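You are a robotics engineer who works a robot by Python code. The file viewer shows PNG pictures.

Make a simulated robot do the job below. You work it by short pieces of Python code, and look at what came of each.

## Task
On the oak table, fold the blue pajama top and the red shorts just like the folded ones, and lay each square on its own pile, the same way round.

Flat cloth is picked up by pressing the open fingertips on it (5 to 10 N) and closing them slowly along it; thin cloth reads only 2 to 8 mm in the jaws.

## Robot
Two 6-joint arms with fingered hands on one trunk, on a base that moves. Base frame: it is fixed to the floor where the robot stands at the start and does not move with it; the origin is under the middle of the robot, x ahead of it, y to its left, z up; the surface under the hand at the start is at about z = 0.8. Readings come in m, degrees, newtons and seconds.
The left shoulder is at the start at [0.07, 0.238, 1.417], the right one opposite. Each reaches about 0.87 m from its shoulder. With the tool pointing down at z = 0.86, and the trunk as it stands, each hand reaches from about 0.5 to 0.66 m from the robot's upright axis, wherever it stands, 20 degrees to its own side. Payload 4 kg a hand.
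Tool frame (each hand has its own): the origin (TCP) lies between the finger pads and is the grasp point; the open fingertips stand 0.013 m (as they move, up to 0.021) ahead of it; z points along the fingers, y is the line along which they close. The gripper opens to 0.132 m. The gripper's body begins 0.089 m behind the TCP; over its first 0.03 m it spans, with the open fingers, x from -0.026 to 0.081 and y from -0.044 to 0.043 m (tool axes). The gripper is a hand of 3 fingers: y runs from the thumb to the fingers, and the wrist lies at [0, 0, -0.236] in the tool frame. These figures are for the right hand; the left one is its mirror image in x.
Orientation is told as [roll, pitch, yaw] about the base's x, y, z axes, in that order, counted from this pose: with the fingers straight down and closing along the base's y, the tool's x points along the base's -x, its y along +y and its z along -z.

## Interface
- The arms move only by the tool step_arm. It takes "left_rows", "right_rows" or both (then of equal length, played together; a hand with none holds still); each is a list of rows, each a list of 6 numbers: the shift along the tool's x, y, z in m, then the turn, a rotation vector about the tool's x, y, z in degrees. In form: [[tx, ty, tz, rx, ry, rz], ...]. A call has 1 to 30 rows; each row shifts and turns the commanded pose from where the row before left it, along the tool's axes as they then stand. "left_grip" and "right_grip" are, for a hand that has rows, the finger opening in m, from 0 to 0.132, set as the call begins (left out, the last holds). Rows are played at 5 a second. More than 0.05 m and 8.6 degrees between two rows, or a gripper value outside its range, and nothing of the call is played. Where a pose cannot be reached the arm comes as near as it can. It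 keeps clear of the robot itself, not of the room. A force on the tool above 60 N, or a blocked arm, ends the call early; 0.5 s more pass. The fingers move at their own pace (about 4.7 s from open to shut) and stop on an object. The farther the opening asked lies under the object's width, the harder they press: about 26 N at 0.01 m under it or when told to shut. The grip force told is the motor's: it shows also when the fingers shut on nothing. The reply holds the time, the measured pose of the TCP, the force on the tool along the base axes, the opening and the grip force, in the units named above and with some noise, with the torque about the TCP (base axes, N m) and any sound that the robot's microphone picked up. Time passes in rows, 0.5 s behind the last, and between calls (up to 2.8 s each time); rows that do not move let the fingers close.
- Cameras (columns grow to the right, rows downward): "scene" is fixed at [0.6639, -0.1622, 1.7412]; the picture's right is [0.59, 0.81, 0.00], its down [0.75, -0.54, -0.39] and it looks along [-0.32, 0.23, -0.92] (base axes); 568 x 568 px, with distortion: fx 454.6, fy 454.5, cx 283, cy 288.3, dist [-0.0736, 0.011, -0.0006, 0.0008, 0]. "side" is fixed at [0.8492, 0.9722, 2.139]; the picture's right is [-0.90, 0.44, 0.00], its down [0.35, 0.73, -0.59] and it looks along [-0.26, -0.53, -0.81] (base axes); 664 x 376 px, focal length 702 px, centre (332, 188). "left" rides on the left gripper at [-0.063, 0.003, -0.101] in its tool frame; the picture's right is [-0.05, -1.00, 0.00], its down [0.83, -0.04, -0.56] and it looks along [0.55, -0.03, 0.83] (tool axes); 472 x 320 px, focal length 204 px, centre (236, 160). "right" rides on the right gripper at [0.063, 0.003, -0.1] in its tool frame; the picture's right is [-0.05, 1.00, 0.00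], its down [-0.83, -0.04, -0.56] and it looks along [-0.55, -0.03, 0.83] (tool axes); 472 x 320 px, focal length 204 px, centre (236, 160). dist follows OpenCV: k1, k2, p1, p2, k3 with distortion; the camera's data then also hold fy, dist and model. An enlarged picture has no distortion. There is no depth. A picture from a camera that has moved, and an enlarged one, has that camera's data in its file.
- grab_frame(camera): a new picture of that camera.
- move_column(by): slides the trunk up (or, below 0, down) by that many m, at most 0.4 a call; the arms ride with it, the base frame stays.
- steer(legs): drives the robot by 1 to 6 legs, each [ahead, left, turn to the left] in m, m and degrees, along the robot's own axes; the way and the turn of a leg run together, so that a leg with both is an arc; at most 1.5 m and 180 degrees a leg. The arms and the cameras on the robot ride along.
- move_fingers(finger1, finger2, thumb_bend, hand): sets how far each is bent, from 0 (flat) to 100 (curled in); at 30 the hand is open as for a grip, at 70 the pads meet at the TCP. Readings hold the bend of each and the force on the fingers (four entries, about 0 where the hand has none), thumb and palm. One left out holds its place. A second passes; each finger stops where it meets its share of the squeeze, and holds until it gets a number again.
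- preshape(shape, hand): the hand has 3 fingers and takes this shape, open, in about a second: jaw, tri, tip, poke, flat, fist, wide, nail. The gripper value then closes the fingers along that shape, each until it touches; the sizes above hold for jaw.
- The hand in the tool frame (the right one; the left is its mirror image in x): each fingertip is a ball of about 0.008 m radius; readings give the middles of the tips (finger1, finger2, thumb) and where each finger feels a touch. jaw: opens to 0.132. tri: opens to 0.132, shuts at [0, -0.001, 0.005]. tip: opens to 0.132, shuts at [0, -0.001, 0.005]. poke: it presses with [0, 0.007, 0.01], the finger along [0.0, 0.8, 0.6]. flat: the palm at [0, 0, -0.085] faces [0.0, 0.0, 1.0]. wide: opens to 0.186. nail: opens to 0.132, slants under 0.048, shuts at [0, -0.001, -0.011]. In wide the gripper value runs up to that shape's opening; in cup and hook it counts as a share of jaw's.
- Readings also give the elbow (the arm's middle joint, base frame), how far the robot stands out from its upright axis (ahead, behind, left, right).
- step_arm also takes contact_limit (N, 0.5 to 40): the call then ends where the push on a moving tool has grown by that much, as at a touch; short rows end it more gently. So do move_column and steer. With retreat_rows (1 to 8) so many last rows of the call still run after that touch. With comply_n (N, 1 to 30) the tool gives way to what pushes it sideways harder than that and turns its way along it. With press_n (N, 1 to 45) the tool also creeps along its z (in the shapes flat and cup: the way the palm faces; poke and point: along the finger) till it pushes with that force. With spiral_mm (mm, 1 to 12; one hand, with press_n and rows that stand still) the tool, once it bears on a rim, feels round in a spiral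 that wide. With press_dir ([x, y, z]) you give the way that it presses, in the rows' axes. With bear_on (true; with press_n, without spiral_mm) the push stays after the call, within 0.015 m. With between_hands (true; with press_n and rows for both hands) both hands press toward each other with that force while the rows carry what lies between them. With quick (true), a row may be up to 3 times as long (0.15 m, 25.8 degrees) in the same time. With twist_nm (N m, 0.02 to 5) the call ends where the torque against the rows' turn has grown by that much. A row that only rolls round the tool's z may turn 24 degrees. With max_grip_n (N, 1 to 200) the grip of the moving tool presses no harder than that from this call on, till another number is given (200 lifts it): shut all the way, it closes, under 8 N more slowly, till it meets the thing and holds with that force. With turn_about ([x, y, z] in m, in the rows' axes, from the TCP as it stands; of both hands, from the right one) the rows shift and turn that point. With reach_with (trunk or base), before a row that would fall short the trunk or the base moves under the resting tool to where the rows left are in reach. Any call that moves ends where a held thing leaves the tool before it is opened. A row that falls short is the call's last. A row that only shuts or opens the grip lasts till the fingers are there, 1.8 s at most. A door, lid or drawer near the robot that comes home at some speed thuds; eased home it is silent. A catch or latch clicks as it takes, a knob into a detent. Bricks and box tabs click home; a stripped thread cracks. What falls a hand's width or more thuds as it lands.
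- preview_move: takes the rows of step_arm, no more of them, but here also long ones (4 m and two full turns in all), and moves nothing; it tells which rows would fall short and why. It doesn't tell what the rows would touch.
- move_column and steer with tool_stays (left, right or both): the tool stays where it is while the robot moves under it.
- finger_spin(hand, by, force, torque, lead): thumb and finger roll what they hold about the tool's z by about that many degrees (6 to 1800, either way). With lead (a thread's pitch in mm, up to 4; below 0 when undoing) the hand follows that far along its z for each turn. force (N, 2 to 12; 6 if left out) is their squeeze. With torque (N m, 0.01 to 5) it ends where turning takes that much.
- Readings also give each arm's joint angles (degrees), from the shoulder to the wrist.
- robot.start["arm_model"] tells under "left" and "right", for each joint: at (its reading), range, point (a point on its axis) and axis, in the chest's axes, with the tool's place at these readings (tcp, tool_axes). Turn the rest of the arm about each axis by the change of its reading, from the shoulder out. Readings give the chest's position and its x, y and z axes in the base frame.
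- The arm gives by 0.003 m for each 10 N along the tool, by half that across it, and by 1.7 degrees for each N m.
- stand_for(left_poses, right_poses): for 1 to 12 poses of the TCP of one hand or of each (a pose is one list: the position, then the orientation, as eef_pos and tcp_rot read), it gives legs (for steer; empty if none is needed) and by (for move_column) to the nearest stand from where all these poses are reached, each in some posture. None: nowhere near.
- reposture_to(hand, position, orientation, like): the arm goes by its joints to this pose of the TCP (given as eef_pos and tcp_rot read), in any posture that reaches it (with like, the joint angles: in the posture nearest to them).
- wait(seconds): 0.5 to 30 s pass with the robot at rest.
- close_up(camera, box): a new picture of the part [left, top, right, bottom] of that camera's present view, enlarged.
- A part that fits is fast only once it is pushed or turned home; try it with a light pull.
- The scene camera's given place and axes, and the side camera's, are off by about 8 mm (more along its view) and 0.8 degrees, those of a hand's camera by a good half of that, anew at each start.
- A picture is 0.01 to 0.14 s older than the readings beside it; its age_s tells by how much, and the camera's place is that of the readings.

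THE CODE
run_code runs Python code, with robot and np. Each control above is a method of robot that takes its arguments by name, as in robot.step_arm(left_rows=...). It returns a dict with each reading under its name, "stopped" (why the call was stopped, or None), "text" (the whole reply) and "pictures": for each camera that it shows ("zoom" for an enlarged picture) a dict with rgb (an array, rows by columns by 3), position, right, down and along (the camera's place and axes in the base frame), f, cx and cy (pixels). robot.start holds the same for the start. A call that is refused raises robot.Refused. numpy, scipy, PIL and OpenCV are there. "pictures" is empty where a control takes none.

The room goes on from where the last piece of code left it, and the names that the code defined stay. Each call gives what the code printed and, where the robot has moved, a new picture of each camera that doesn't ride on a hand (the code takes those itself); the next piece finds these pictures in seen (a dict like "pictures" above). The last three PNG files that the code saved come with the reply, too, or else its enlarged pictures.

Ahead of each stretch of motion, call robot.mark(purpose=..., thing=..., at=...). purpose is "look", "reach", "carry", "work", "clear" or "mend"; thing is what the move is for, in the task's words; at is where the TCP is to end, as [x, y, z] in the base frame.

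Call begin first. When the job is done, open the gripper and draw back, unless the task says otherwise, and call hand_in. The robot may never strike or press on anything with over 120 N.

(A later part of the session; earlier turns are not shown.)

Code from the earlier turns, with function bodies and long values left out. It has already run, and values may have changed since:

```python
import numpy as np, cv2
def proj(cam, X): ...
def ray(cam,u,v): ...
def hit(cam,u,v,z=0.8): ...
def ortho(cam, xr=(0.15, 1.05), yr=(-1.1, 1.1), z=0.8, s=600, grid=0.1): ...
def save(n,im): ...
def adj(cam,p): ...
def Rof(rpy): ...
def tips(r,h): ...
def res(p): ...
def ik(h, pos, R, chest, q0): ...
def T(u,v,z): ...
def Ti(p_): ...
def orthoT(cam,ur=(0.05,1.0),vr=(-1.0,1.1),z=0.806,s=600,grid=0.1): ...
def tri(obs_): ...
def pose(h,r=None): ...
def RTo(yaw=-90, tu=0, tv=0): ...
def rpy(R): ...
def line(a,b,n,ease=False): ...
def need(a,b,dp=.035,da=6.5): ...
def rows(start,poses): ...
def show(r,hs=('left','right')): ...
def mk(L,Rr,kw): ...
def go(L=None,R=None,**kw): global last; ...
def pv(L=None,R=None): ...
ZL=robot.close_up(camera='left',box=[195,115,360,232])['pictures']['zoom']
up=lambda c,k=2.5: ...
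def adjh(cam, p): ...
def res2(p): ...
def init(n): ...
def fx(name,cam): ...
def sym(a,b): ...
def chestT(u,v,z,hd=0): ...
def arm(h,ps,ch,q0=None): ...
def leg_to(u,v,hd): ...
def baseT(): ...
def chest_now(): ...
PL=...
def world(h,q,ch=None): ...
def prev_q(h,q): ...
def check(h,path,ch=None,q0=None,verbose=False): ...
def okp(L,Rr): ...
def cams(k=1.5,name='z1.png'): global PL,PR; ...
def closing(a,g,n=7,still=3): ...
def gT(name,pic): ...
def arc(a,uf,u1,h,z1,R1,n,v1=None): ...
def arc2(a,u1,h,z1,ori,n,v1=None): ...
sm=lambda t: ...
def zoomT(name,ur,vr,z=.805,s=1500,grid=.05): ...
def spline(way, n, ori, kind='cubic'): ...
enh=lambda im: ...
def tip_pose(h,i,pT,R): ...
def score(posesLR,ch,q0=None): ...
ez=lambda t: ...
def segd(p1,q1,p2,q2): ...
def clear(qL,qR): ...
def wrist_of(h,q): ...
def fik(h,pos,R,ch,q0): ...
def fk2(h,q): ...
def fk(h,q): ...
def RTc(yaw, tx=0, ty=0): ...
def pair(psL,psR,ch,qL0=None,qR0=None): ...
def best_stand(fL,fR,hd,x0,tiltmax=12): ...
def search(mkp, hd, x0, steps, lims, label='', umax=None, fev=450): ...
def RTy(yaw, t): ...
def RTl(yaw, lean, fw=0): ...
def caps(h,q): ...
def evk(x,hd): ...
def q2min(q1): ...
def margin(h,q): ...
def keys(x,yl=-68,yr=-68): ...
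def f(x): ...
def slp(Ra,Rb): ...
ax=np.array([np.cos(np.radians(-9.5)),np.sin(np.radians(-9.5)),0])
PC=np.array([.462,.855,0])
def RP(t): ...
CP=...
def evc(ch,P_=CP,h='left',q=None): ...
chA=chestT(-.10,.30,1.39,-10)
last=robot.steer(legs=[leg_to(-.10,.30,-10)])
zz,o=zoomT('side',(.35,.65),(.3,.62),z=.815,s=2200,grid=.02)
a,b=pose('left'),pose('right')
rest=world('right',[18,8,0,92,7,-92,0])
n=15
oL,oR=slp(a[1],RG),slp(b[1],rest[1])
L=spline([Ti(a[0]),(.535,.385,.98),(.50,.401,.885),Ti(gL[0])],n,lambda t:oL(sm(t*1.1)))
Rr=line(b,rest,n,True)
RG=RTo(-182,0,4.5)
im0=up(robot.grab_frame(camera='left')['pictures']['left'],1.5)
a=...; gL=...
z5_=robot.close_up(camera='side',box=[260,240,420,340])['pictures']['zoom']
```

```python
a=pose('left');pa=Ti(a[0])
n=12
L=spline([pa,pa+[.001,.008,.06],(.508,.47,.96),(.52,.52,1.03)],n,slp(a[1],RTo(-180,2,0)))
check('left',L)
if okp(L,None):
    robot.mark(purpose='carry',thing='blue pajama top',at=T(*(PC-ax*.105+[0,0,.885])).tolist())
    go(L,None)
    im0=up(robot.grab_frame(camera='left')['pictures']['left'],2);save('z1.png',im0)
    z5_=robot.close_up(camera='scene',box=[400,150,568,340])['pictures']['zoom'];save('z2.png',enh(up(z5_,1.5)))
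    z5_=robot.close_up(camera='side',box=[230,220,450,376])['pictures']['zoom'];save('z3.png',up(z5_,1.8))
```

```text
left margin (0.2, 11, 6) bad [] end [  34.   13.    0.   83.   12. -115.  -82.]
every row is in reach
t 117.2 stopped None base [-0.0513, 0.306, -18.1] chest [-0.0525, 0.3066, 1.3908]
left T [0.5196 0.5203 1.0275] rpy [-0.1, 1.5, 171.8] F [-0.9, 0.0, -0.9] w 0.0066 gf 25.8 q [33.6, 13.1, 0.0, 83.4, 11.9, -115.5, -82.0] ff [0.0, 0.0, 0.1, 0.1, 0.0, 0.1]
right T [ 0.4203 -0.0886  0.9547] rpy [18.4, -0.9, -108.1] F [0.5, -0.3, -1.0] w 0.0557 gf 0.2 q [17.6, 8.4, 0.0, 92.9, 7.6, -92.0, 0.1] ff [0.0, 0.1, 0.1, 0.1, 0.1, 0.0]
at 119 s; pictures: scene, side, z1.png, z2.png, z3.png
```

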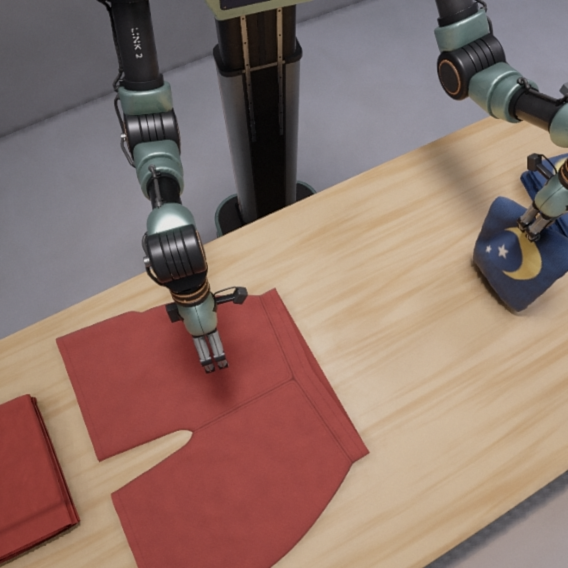

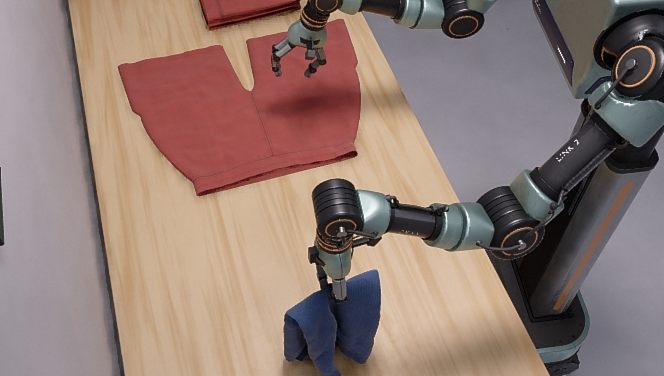

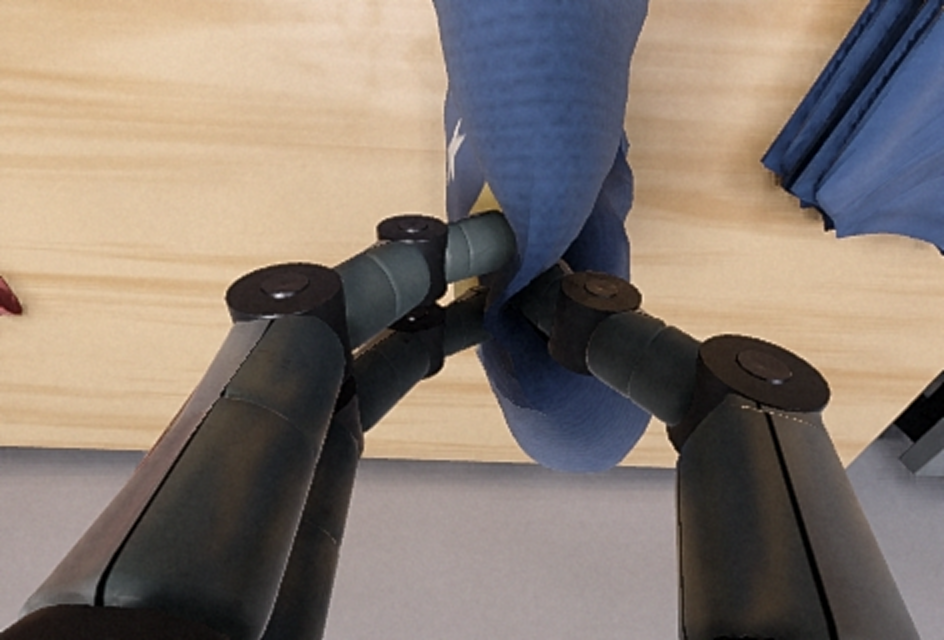

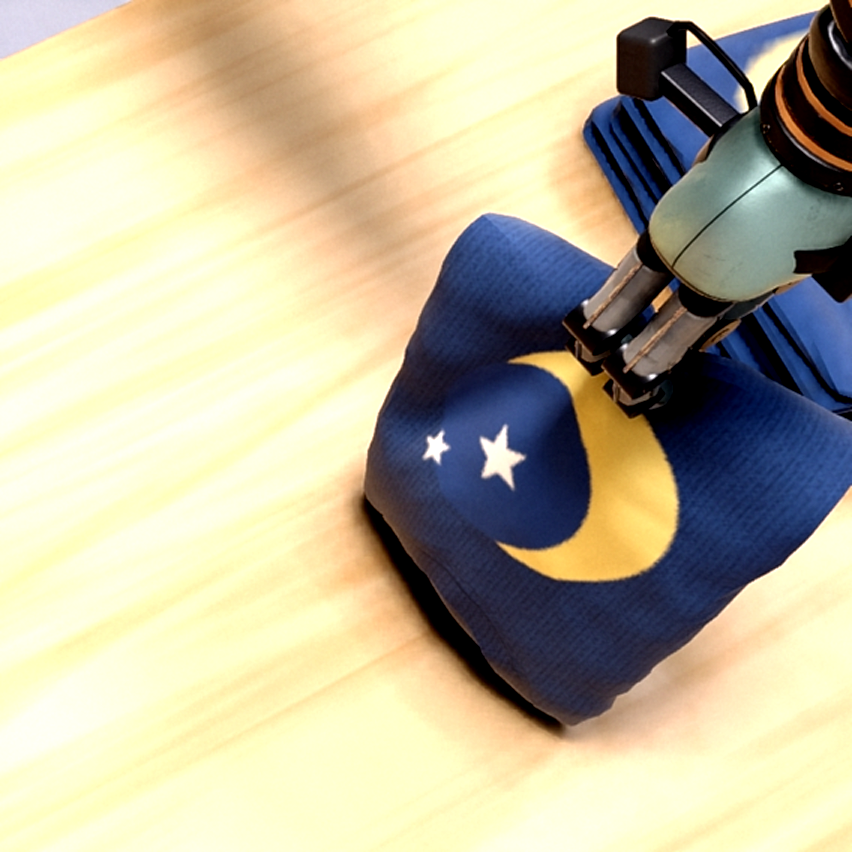

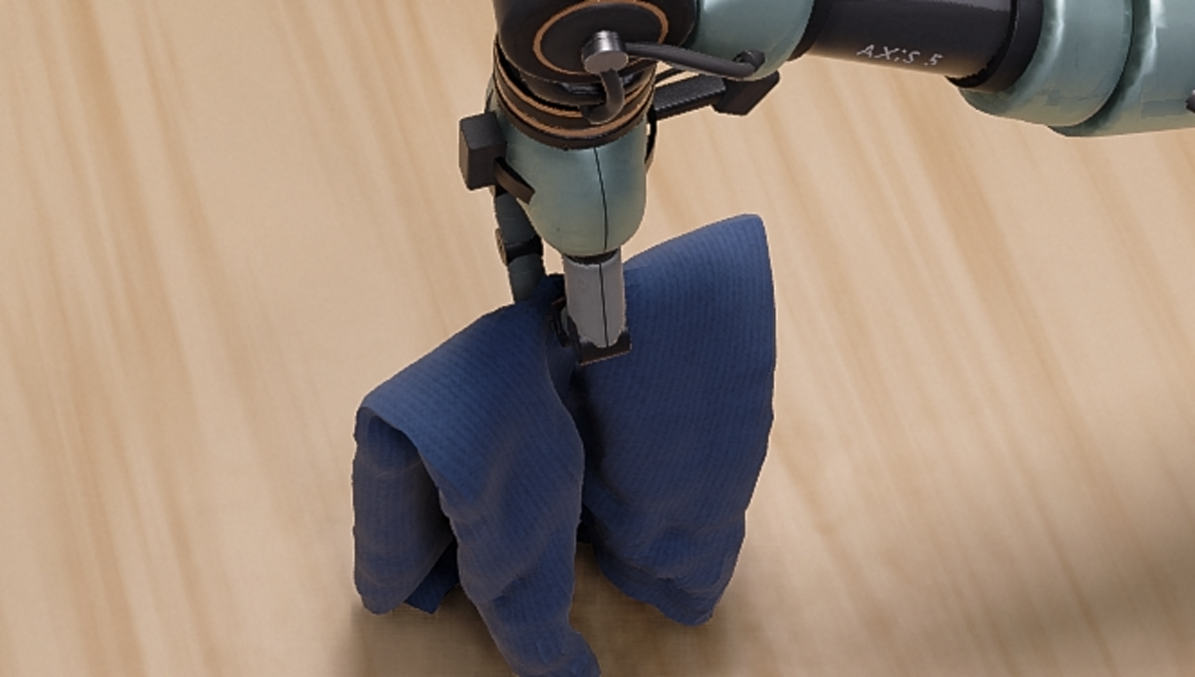

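```python
a=pose('left');pa=Ti(a[0])
n=16
def ori(t):
    w=sm((t-.12)/.88); y=-180+80.5*w; tl=2+4*min(1,t*4)+9*w
    return RTo(y,tl*ax[0],tl*ax[1]*w)
L=spline([pa,(.548,.527,1.075),(.595,.54,1.115),(.635,.55,1.13)],n,ori)
check('left',L)
if okp(L,None):
    robot.mark(purpose='carry',thing='blue pajama top',at=T(*(PC-ax*.105+[0,0,.885])).tolist())
    go(L,None)
    im0=up(robot.grab_frame(camera='left')['pictures']['left'],2);save('z1.png',im0)
    zsc=fx('scene',robot.close_up(camera='scene',box=[440,200,568,380])['pictures']['zoom']);save('z2.png',enh(up(zsc,1.5)))
    zsd=fx('side',robot.close_up(camera='side',box=[160,220,400,376])['pictures']['zoom']);save('z3.png',up(zsd,1.8))
```

```text
left margin (0.0, 1, 6) bad [] end [  53.   17.    0.   66.   14. -104.   -7.]
every row is in reach
t 122.4 stopped None base [-0.0513, 0.306, -18.1] chest [-0.0518, 0.3066, 1.3908]
left T [0.6348 0.5497 1.13  ] rpy [15.2, -0.1, -107.5] F [-1.1, 0.0, -1.1] w 0.0064 gf 25.9 q [51.9, 17.1, 0.0, 67.9, 14.2, -105.2, -6.0] ff [0.0, 0.1, 0.0, 0.0, 0.0, 0.0]
right T [ 0.4206 -0.0885  0.9546] rpy [18.4, -0.9, -108.1] F [0.7, -0.6, -0.6] w 0.0557 gf 0.0 q [17.6, 8.4, 0.0, 93.0, 7.6, -92.0, 0.1] ff [0.1, 0.0, 0.0, 0.0, 0.1, 0.0]
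at 124 s; pictures: scene, side, z1.png, z2.png, z3.png
```

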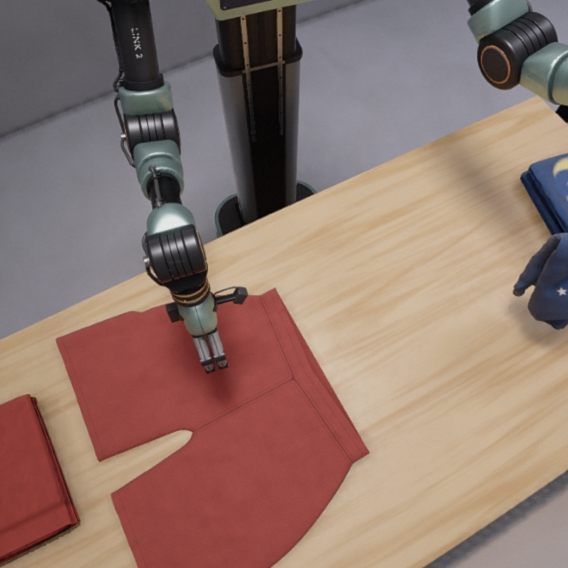

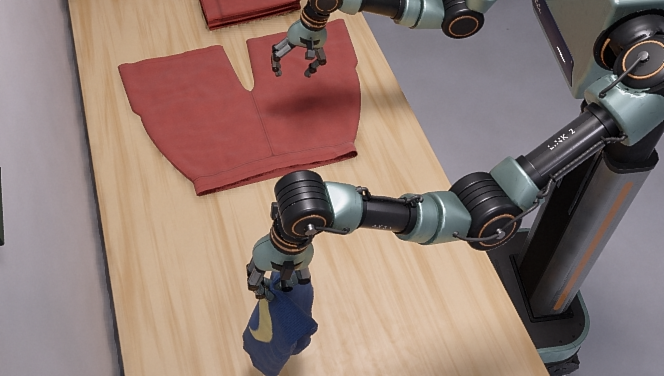

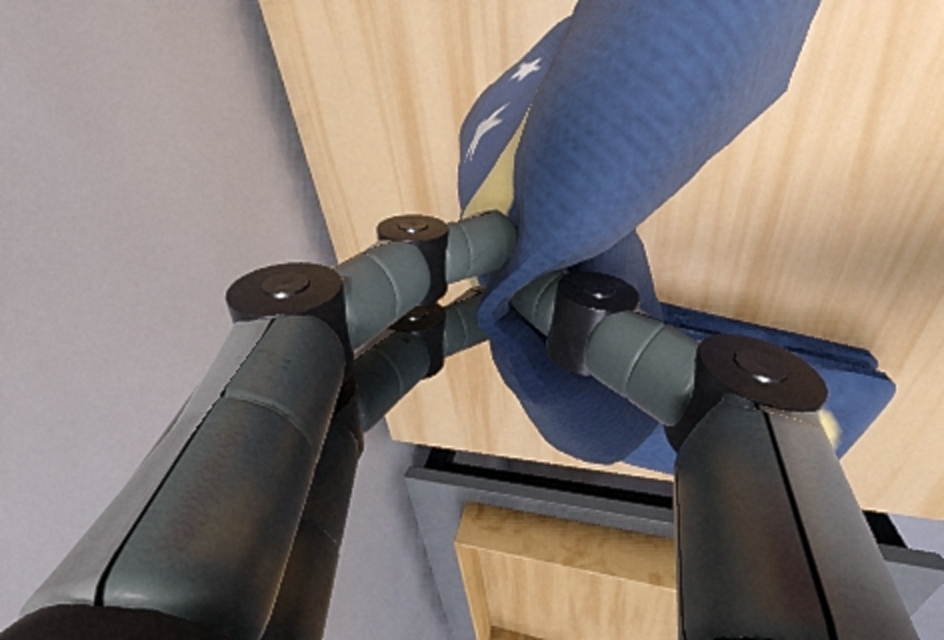

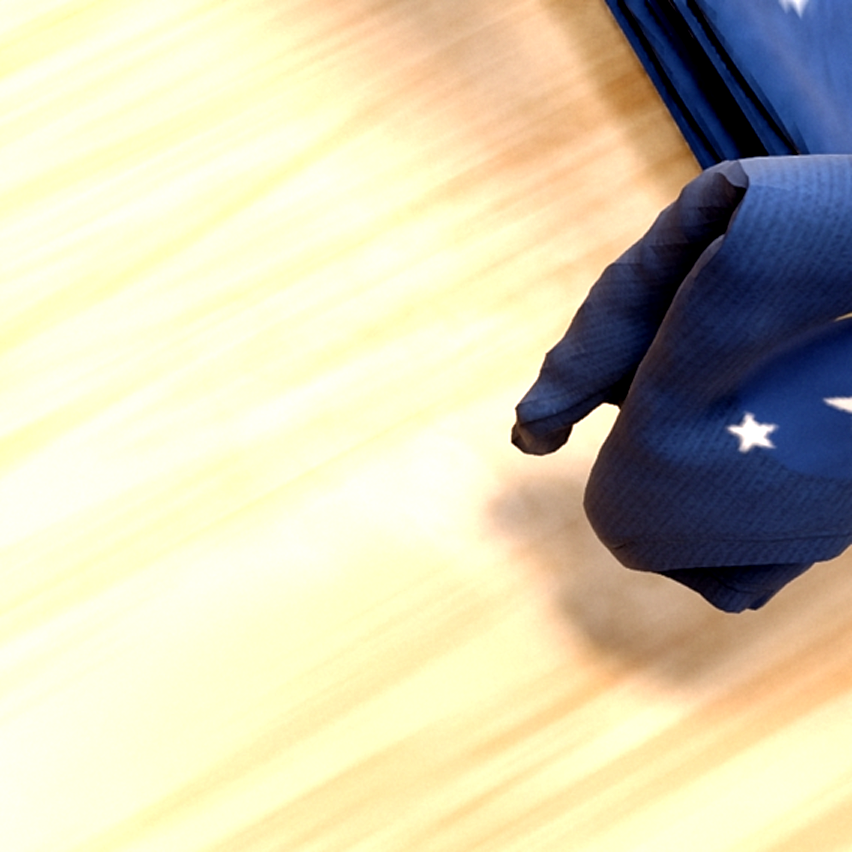

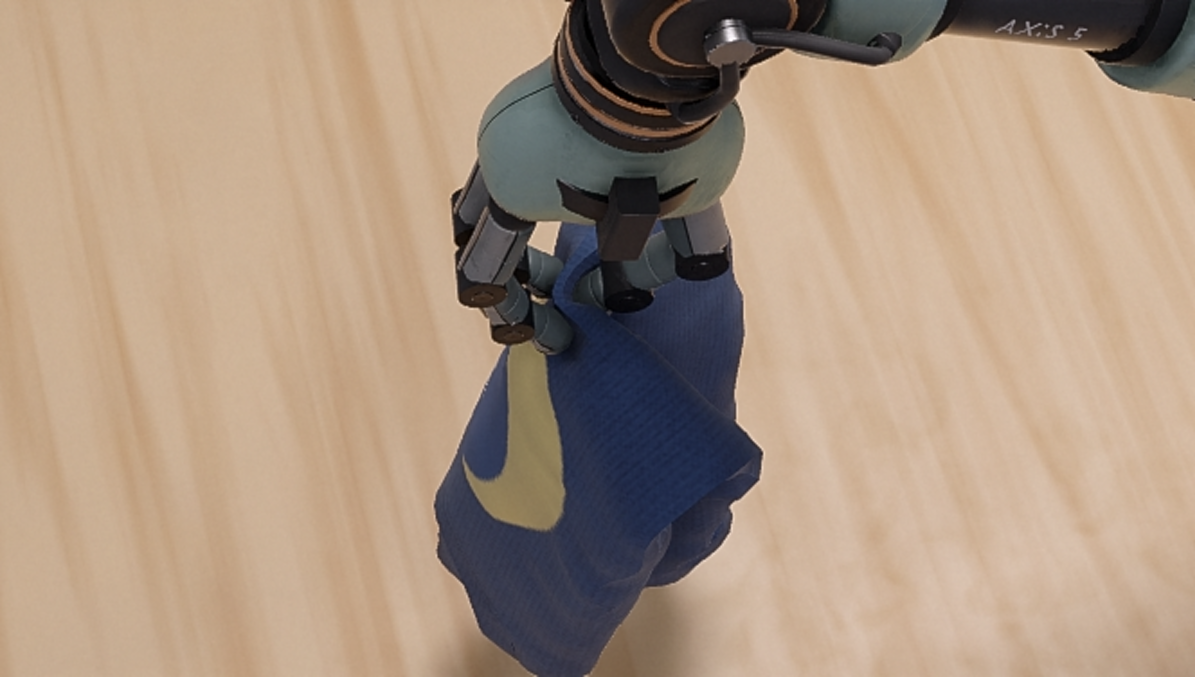

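```python
def SP(s,z,lat=0): return PC+ax*s+np.array([-ax[1],ax[0],0])*lat+[0,0,z]
pa=Ti(pose('left')[0]);d=SP(.18,0)-pa;bu,bv,bh=baseT();print(d)
chB=chestT(bu+d[0],bv+d[1],1.39,bh)
WP=[(.18,1.13),(.175,1.08),(.10,1.04),(0,.98),(-.07,.92),(-.10,.892)]
for k in evc(chB,[(T(*SP(s_,z_)),RP(t_)) for (s_,z_),t_ in zip(WP+[(-.16,.895)],(15,17,25,38,48,52,52))],q=last['left_joint angles']): print(k[0],k[1],k[2].round(),fk('left',k[2])[2][3].round(2))
last=robot.steer(legs=[leg_to(bu+d[0],bv+d[1],bh)]);show(last);print(baseT())
PLp=robot.grab_frame(camera='left')['pictures']['left'];save('z1.png',up(PLp,2))
```

```text
[ 0.00475454  0.27554999 -1.13      ]
10.2 6 [  52.   17.    0.   66.   14. -105.   -7.] [ 0.33  0.33 -0.16]
16.6 6 [ 45.  18.   0.  69.  15. -98.  -6.] [ 0.31  0.33 -0.19]
22.8 6 [ 22.  26.   0.  96.  26. -92.   3.] [ 0.2   0.38 -0.26]
27.6 4 [-13.  42.   0. 116.  28. -61.  20.] [ 0.04  0.45 -0.24]
27.7 4 [-34.  41.   0. 116.   9. -33.  33.] [-0.04  0.45 -0.22]
26.4 1 [-39.  36.   0. 112.  -3. -21.  39.] [-0.07  0.43 -0.22]
14.3 1 [-52.  41.   0. 117. -29. -19.  69.] [-0.1   0.45 -0.17]
t 126.1 stopped None base [-0.0148, 0.5804, -18.1] chest [-0.0094, 0.5804, 1.3908]
left T [0.6376 0.8276 1.1298] rpy [15.3, -0.2, -107.4] F [-0.8, -0.1, -0.5] w 0.0064 gf 26.2 q [51.9, 17.2, 0.0, 67.9, 14.1, -105.2, -6.0] ff [0.1, 0.0, 0.0, 0.0, 0.0, 0.0]
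right T [0.4242 0.1886 0.9555] rpy [18.1, -1.1, -108.0] F [0.7, -0.2, -0.8] w 0.0557 gf 0.0 q [17.8, 8.3, 0.0, 92.8, 7.4, -92.3, 0.0] ff [0.0, 0.1, 0.0, 0.1, 0.1, 0.1]
(np.float64(-0.0969), np.float64(0.5724), -9.95)
at 127 s; pictures: scene, side, z1.png
```

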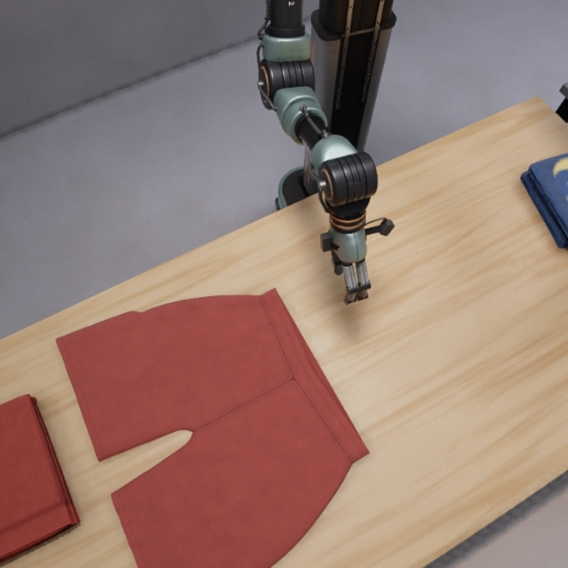

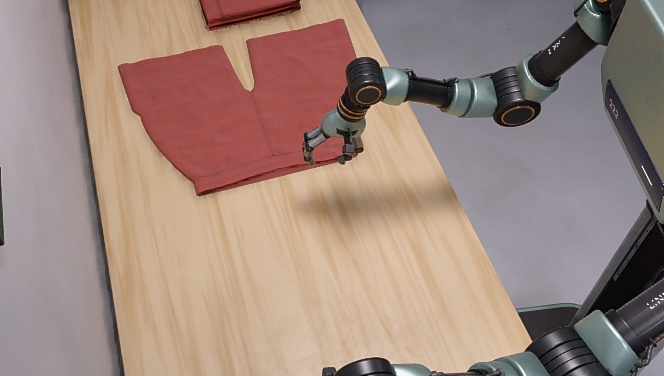

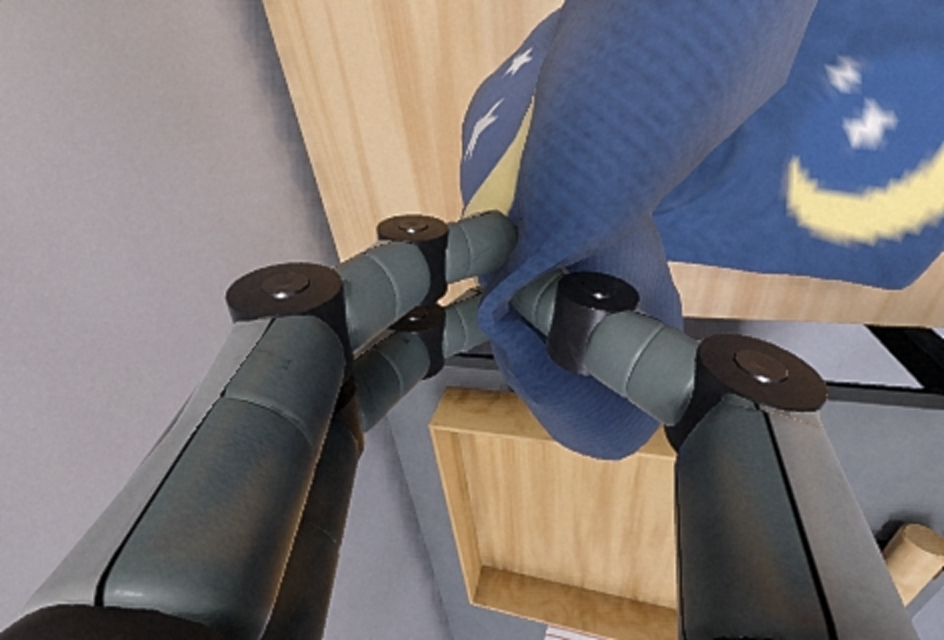

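```python
print([Ti(hit(zsc,540/1.5,445/1.5,z)).round(3) for z in(.88,.90)],[Ti(hit(zsc,740/1.5,608/1.5,z)).round(3) for z in(.88,.90)])
a=pose('left');pa=Ti(a[0])
n=22
LAY=spline([pa,SP(.172,1.092),SP(.12,1.052),SP(.03,.995),SP(-.055,.928),SP(-.095,.895)],n,lambda t:RP(15+35*sm(t*.9+.05)))
check('left',LAY)
if okp(LAY,None):
    robot.mark(purpose='carry',thing='blue pajama top',at=LAY[-1][0].tolist())
    go(LAY[:14],None)
    save('z1.png',up(robot.grab_frame(camera='left')['pictures']['left'],2))
    z5_=robot.close_up(camera='scene',box=[468,110,568,290])['pictures']['zoom'];save('z2.png',enh(up(z5_,1.5)))
```

```text
[array([0.59 , 0.518, 0.88 ]), array([0.592, 0.505, 0.9  ])] [array([0.69 , 0.545, 0.88 ]), array([0.69 , 0.531, 0.9  ])]
left margin (12.5, 0, 6) bad [] end [-38.  37.   0. 113.   3. -26.  34.]
every row is in reach
t 132.1 stopped None base [-0.0149, 0.5804, -18.1] chest [-0.0111, 0.5795, 1.3908]
left T [0.4714 0.8522 0.98  ] rpy [38.7, 0.1, -107.5] F [-0.5, 0.3, -1.0] w 0.0064 gf 25.8 q [-10.8, 38.7, 0.0, 115.1, 26.9, -61.8, 18.0] ff [0.0, 0.1, 0.0, 0.0, 0.1, 0.0]
right T [0.4241 0.1874 0.9549] rpy [18.1, -1.0, -108.0] F [0.5, -0.8, -0.9] w 0.0557 gf 0.0 q [18.0, 8.3, 0.0, 92.3, 7.4, -92.2, 0.0] ff [0.0, 0.1, 0.0, 0.1, 0.0, 0.1]
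at 132 s; pictures: scene, side, z1.png, z2.png
```

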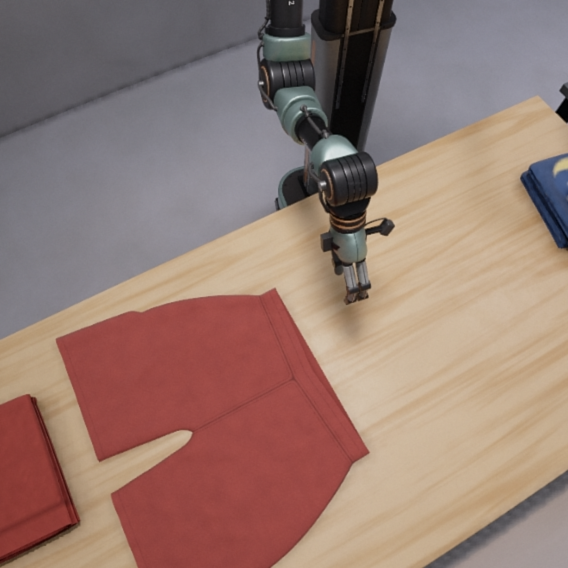

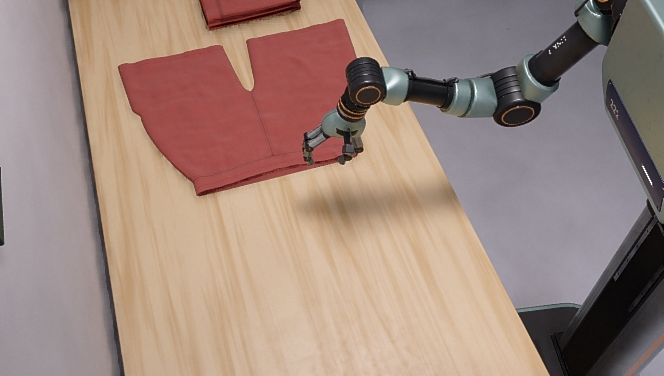

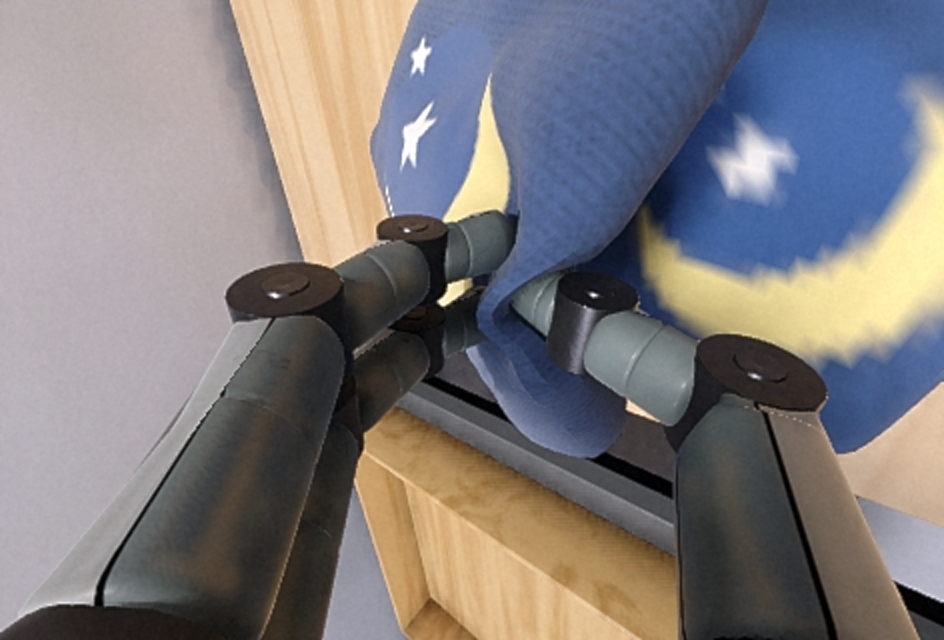

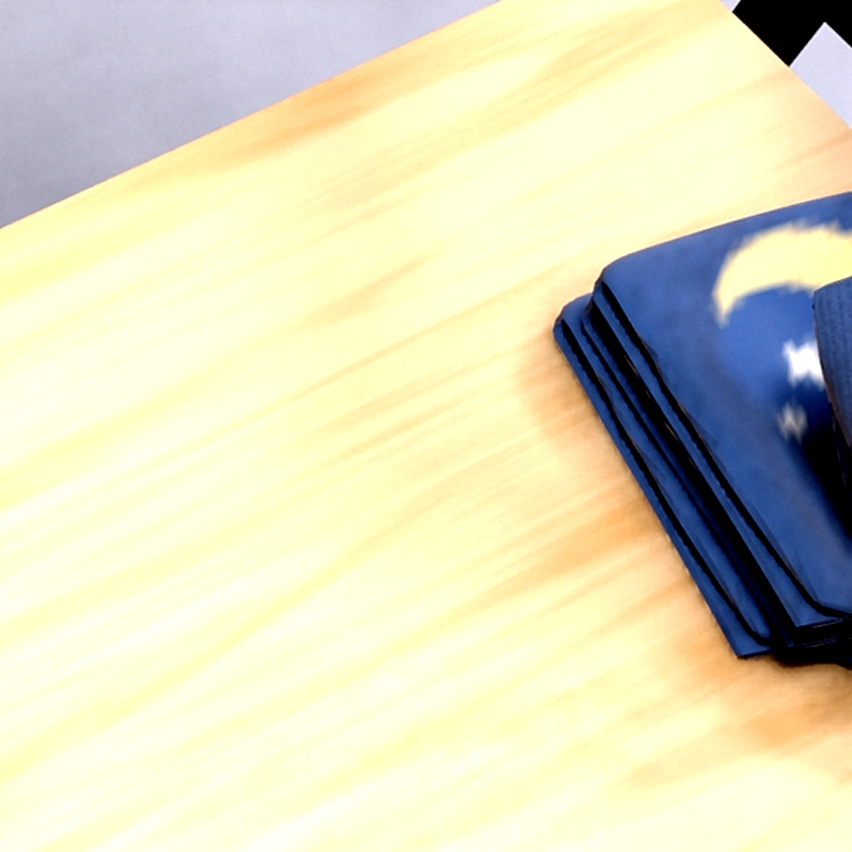

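```python
go(LAY[14:],None)
PLp=fx('left',robot.grab_frame(camera='left')['pictures']['left'])
save('z1.png',up(PLp,2))
z5_=fx('scene',robot.close_up(camera='scene',box=[468,110,568,290])['pictures']['zoom']);save('z2.png',enh(up(z5_,1.5)))
save('z3.png',np.hstack([orthoT(PLp,ur=(.28,.66),vr=(.70,1.02),z=.88,s=1800,grid=.05),orthoT(z5_,ur=(.28,.66),vr=(.70,1.02),z=.88,s=1800,grid=.05)]))
```

```text
t 134.4 stopped None base [-0.0149, 0.5804, -18.1] chest [-0.0121, 0.5797, 1.3908]
left T [0.368  0.8712 0.8948] rpy [49.5, -0.2, -108.1] F [-0.6, -0.1, -0.3] w 0.0064 gf 26.6 q [-37.6, 37.8, 0.0, 113.3, 4.2, -25.5, 34.1] ff [0.0, 0.0, 0.0, 0.0, 0.1, 0.1]
right T [0.4238 0.1874 0.955 ] rpy [18.1, -1.0, -108.0] F [0.7, -0.4, -0.7] w 0.0557 gf 0.1 q [18.1, 8.3, 0.0, 92.2, 7.4, -92.1, 0.0] ff [0.1, 0.0, 0.1, 0.0, 0.0, 0.0]
at 135 s; pictures: scene, side, z1.png, z2.png, z3.png
```

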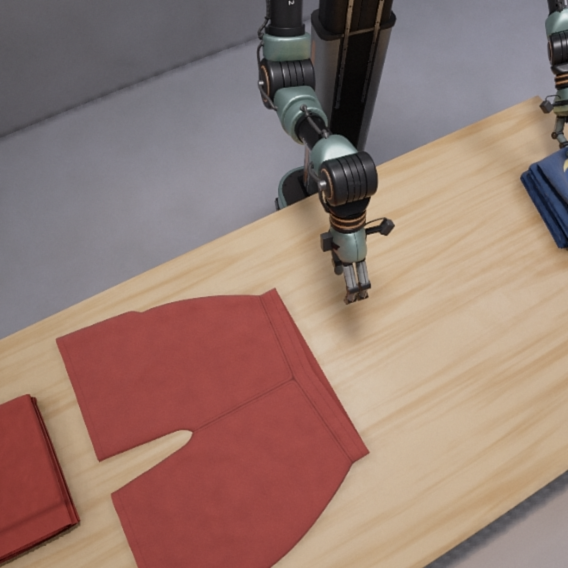

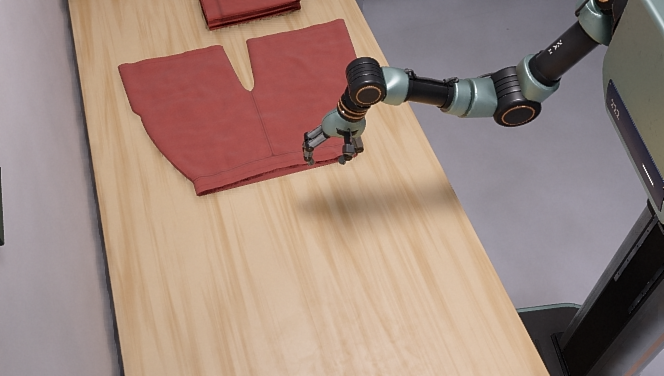

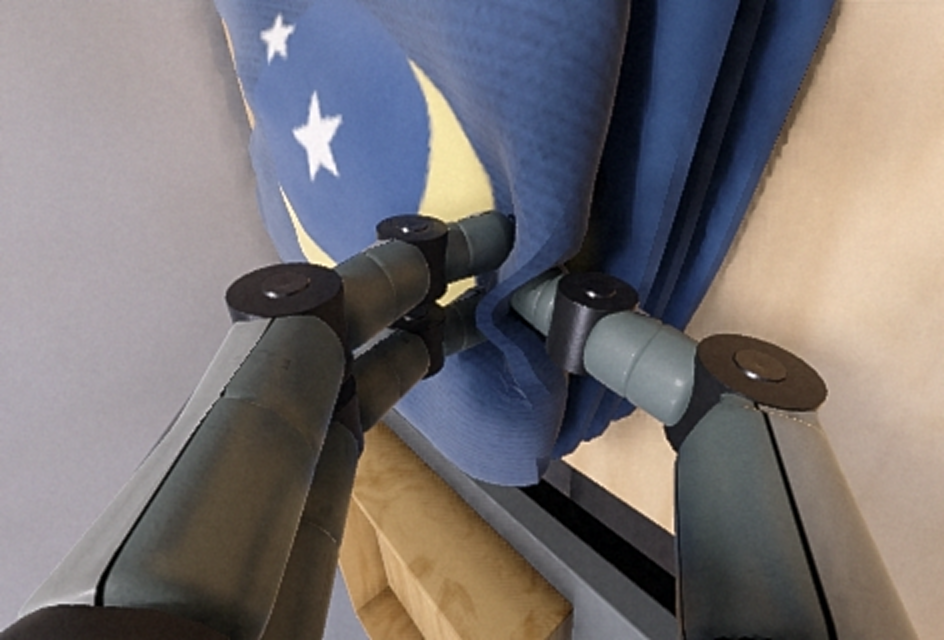

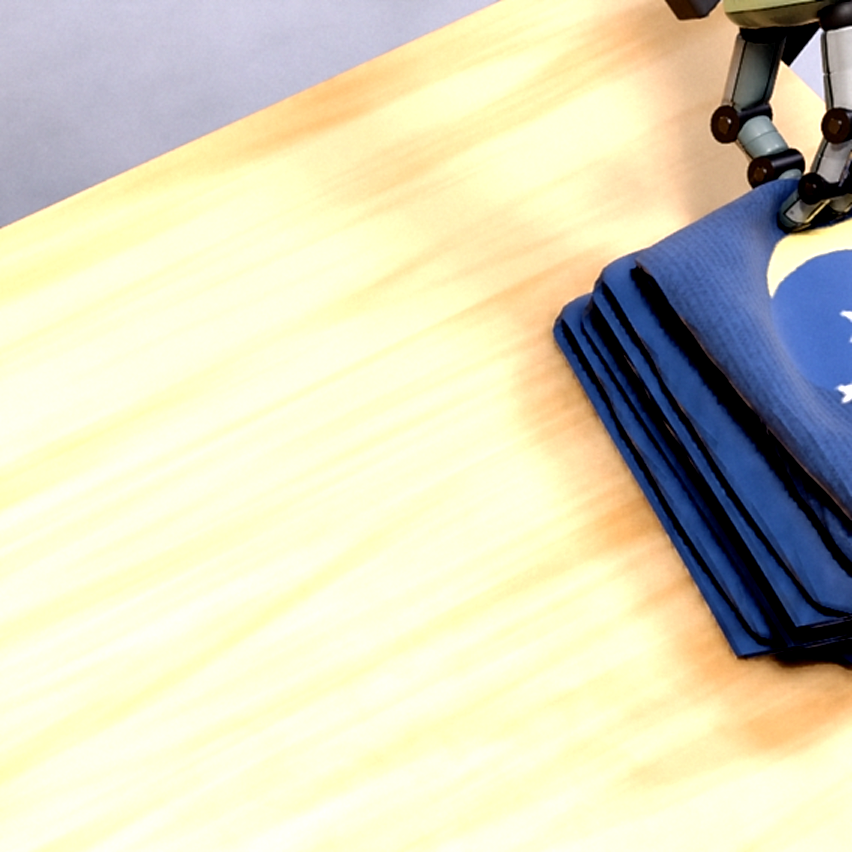

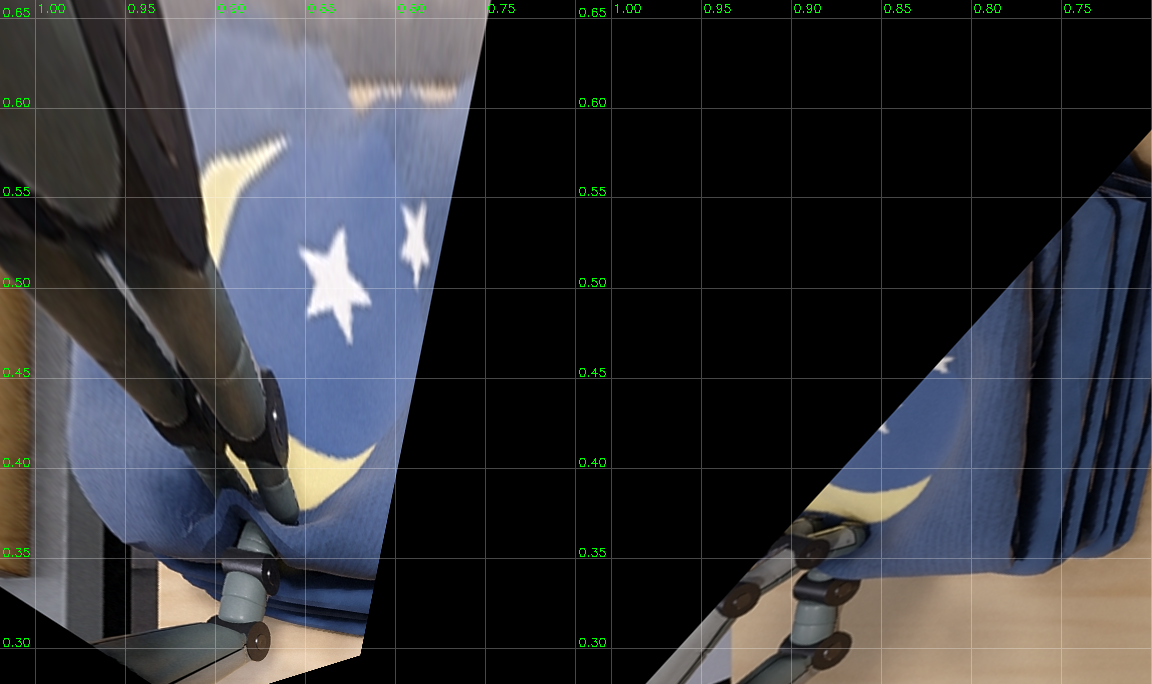

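```python
zz1=fx('scene',robot.close_up(camera='scene',box=[515,130,568,215])['pictures']['zoom']);save('z1.png',enh(up(zz1,1.5)))
zz2=fx('left',robot.close_up(camera='left',box=[90,0,330,160])['pictures']['zoom']);save('z2.png',up(zz2,2.5))
for nm,o in {'moon tip':[(PLp,411/2,60/2),(z5_,773/1.5,311/1.5)],'big star':[(PLp,315/2,92/2),(z5_,841/1.5,311/1.5)],'small':[(PLp,277/2,30/2),(z5_,846/1.5,392/1.5)]}.items():
    X,e_=tri(o);print(nm,Ti(X).round(4),np.round(e_,4))
cA=fx('left',ZL)
print('pile',[Ti(hit(cA,u/2.5,v/2.5,.857)).round(3) for u,v in[(797,462),(637,494),(567,407)]])
```

```text
moon tip [0.4043 0.813  0.8847] [0.0001 0.0001]
big star [0.4268 0.8193 0.9064] [0.0004 0.0004]
small [0.4627 0.7966 0.9   ] [0.0008 0.0008]
pile [array([0.39 , 0.812, 0.857]), array([0.429, 0.836, 0.857]), array([0.454, 0.805, 0.857])]
at 135 s; pictures: z1.png, z2.png
```

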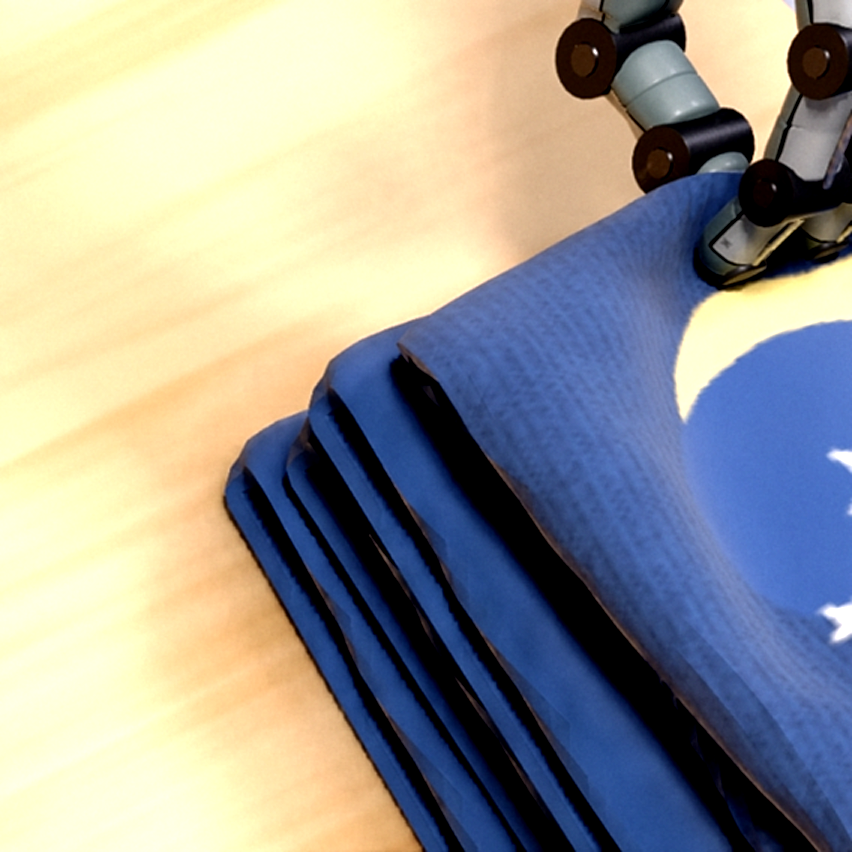

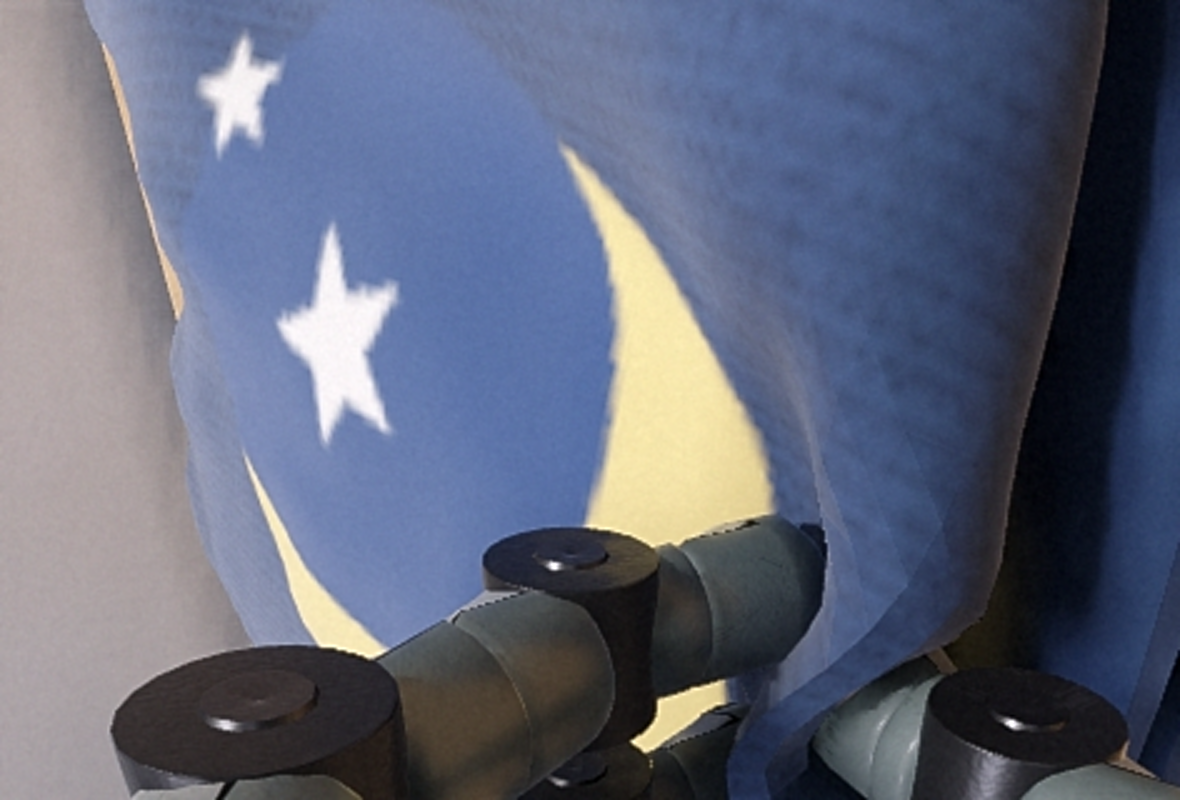

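```python
a=pose('left')
e1=(T(*SP(-.108,.888)),RP(52))
robot.mark(purpose='carry',thing='blue pajama top',at=e1[0].tolist())
go(line(a,e1,3),None)
a=pose('left');pa=Ti(a[0])
n=20
L=[a]*2+[(T(*SP(-.108-.004*i,.888+.0025*i)),RP(52)) for i in(1,2,3)]
st=SP(-.12,.8955)
L+=spline([st,SP(-.15,.905),SP(-.16,.96,-.02),(.38,.79,1.04),(.44,.75,1.07)],n,lambda t:RTo(-99.5,52-34*sm((t-.15)/.85),-8.5+4*t))
check('left',L)
if okp(L,None):
    robot.mark(purpose='clear',thing='blue pajama top',at=L[-1][0].tolist())
    go(L,None,left_grip=.09)
    PLp=fx('left',robot.grab_frame(camera='left')['pictures']['left'])
    save('z1.png',up(PLp,2))
    z5_=fx('scene',robot.close_up(camera='scene',box=[468,110,568,290])['pictures']['zoom']);save('z2.png',enh(up(z5_,1.5)))
    save('z3.png',np.hstack([orthoT(PLp,ur=(.28,.66),vr=(.70,1.02),z=.88,s=1800,grid=.05),orthoT(z5_,ur=(.28,.66),vr=(.70,1.02),z=.88,s=1800,grid=.05)]))
```

```text
t 135.8 stopped None base [-0.0149, 0.5804, -18.1] chest [-0.012, 0.5796, 1.3908]
left T [0.3554 0.8724 0.8879] rpy [52.3, 0.2, -107.7] F [0.1, -0.1, 0.3] w 0.0064 gf 25.9 q [-40.1, 35.5, 0.0, 112.0, -5.2, -20.4, 40.4] ff [0.0, 0.0, 0.0, 0.0, 0.1, 0.0]
right T [0.4239 0.1874 0.9549] rpy [18.1, -1.0, -108.0] F [0.7, -0.4, -0.8] w 0.0557 gf 0.0 q [18.1, 8.3, 0.0, 92.2, 7.4, -92.1, 0.0] ff [0.0, 0.1, 0.0, 0.1, 0.0, 0.0]
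left margin (0.0, 24, 6) bad [] end [  14.   12.    0.  120.   14. -115.    8.]
every row is in reach
t 143.0 stopped None base [-0.0149, 0.5804, -18.1] chest [-0.0107, 0.5784, 1.3908]
left T [0.4415 0.7506 1.0684] rpy [18.9, -1.7, -107.7] F [-1.0, 0.1, -0.2] w 0.0913 gf 0.0 q [13.9, 11.7, 0.0, 121.2, 14.5, -115.1, 8.2] ff [0.1, 0.1, 0.0, 0.1, 0.0, 0.0]
right T [0.424  0.1868 0.9547] rpy [18.1, -1.0, -108.0] F [0.6, -0.6, -0.5] w 0.0557 gf 0.1 q [17.9, 8.3, 0.0, 92.6, 7.4, -92.2, 0.0] ff [0.1, 0.0, 0.1, 0.1, 0.0, 0.0]
at 143 s; pictures: scene, side, z1.png, z2.png, z3.png
```

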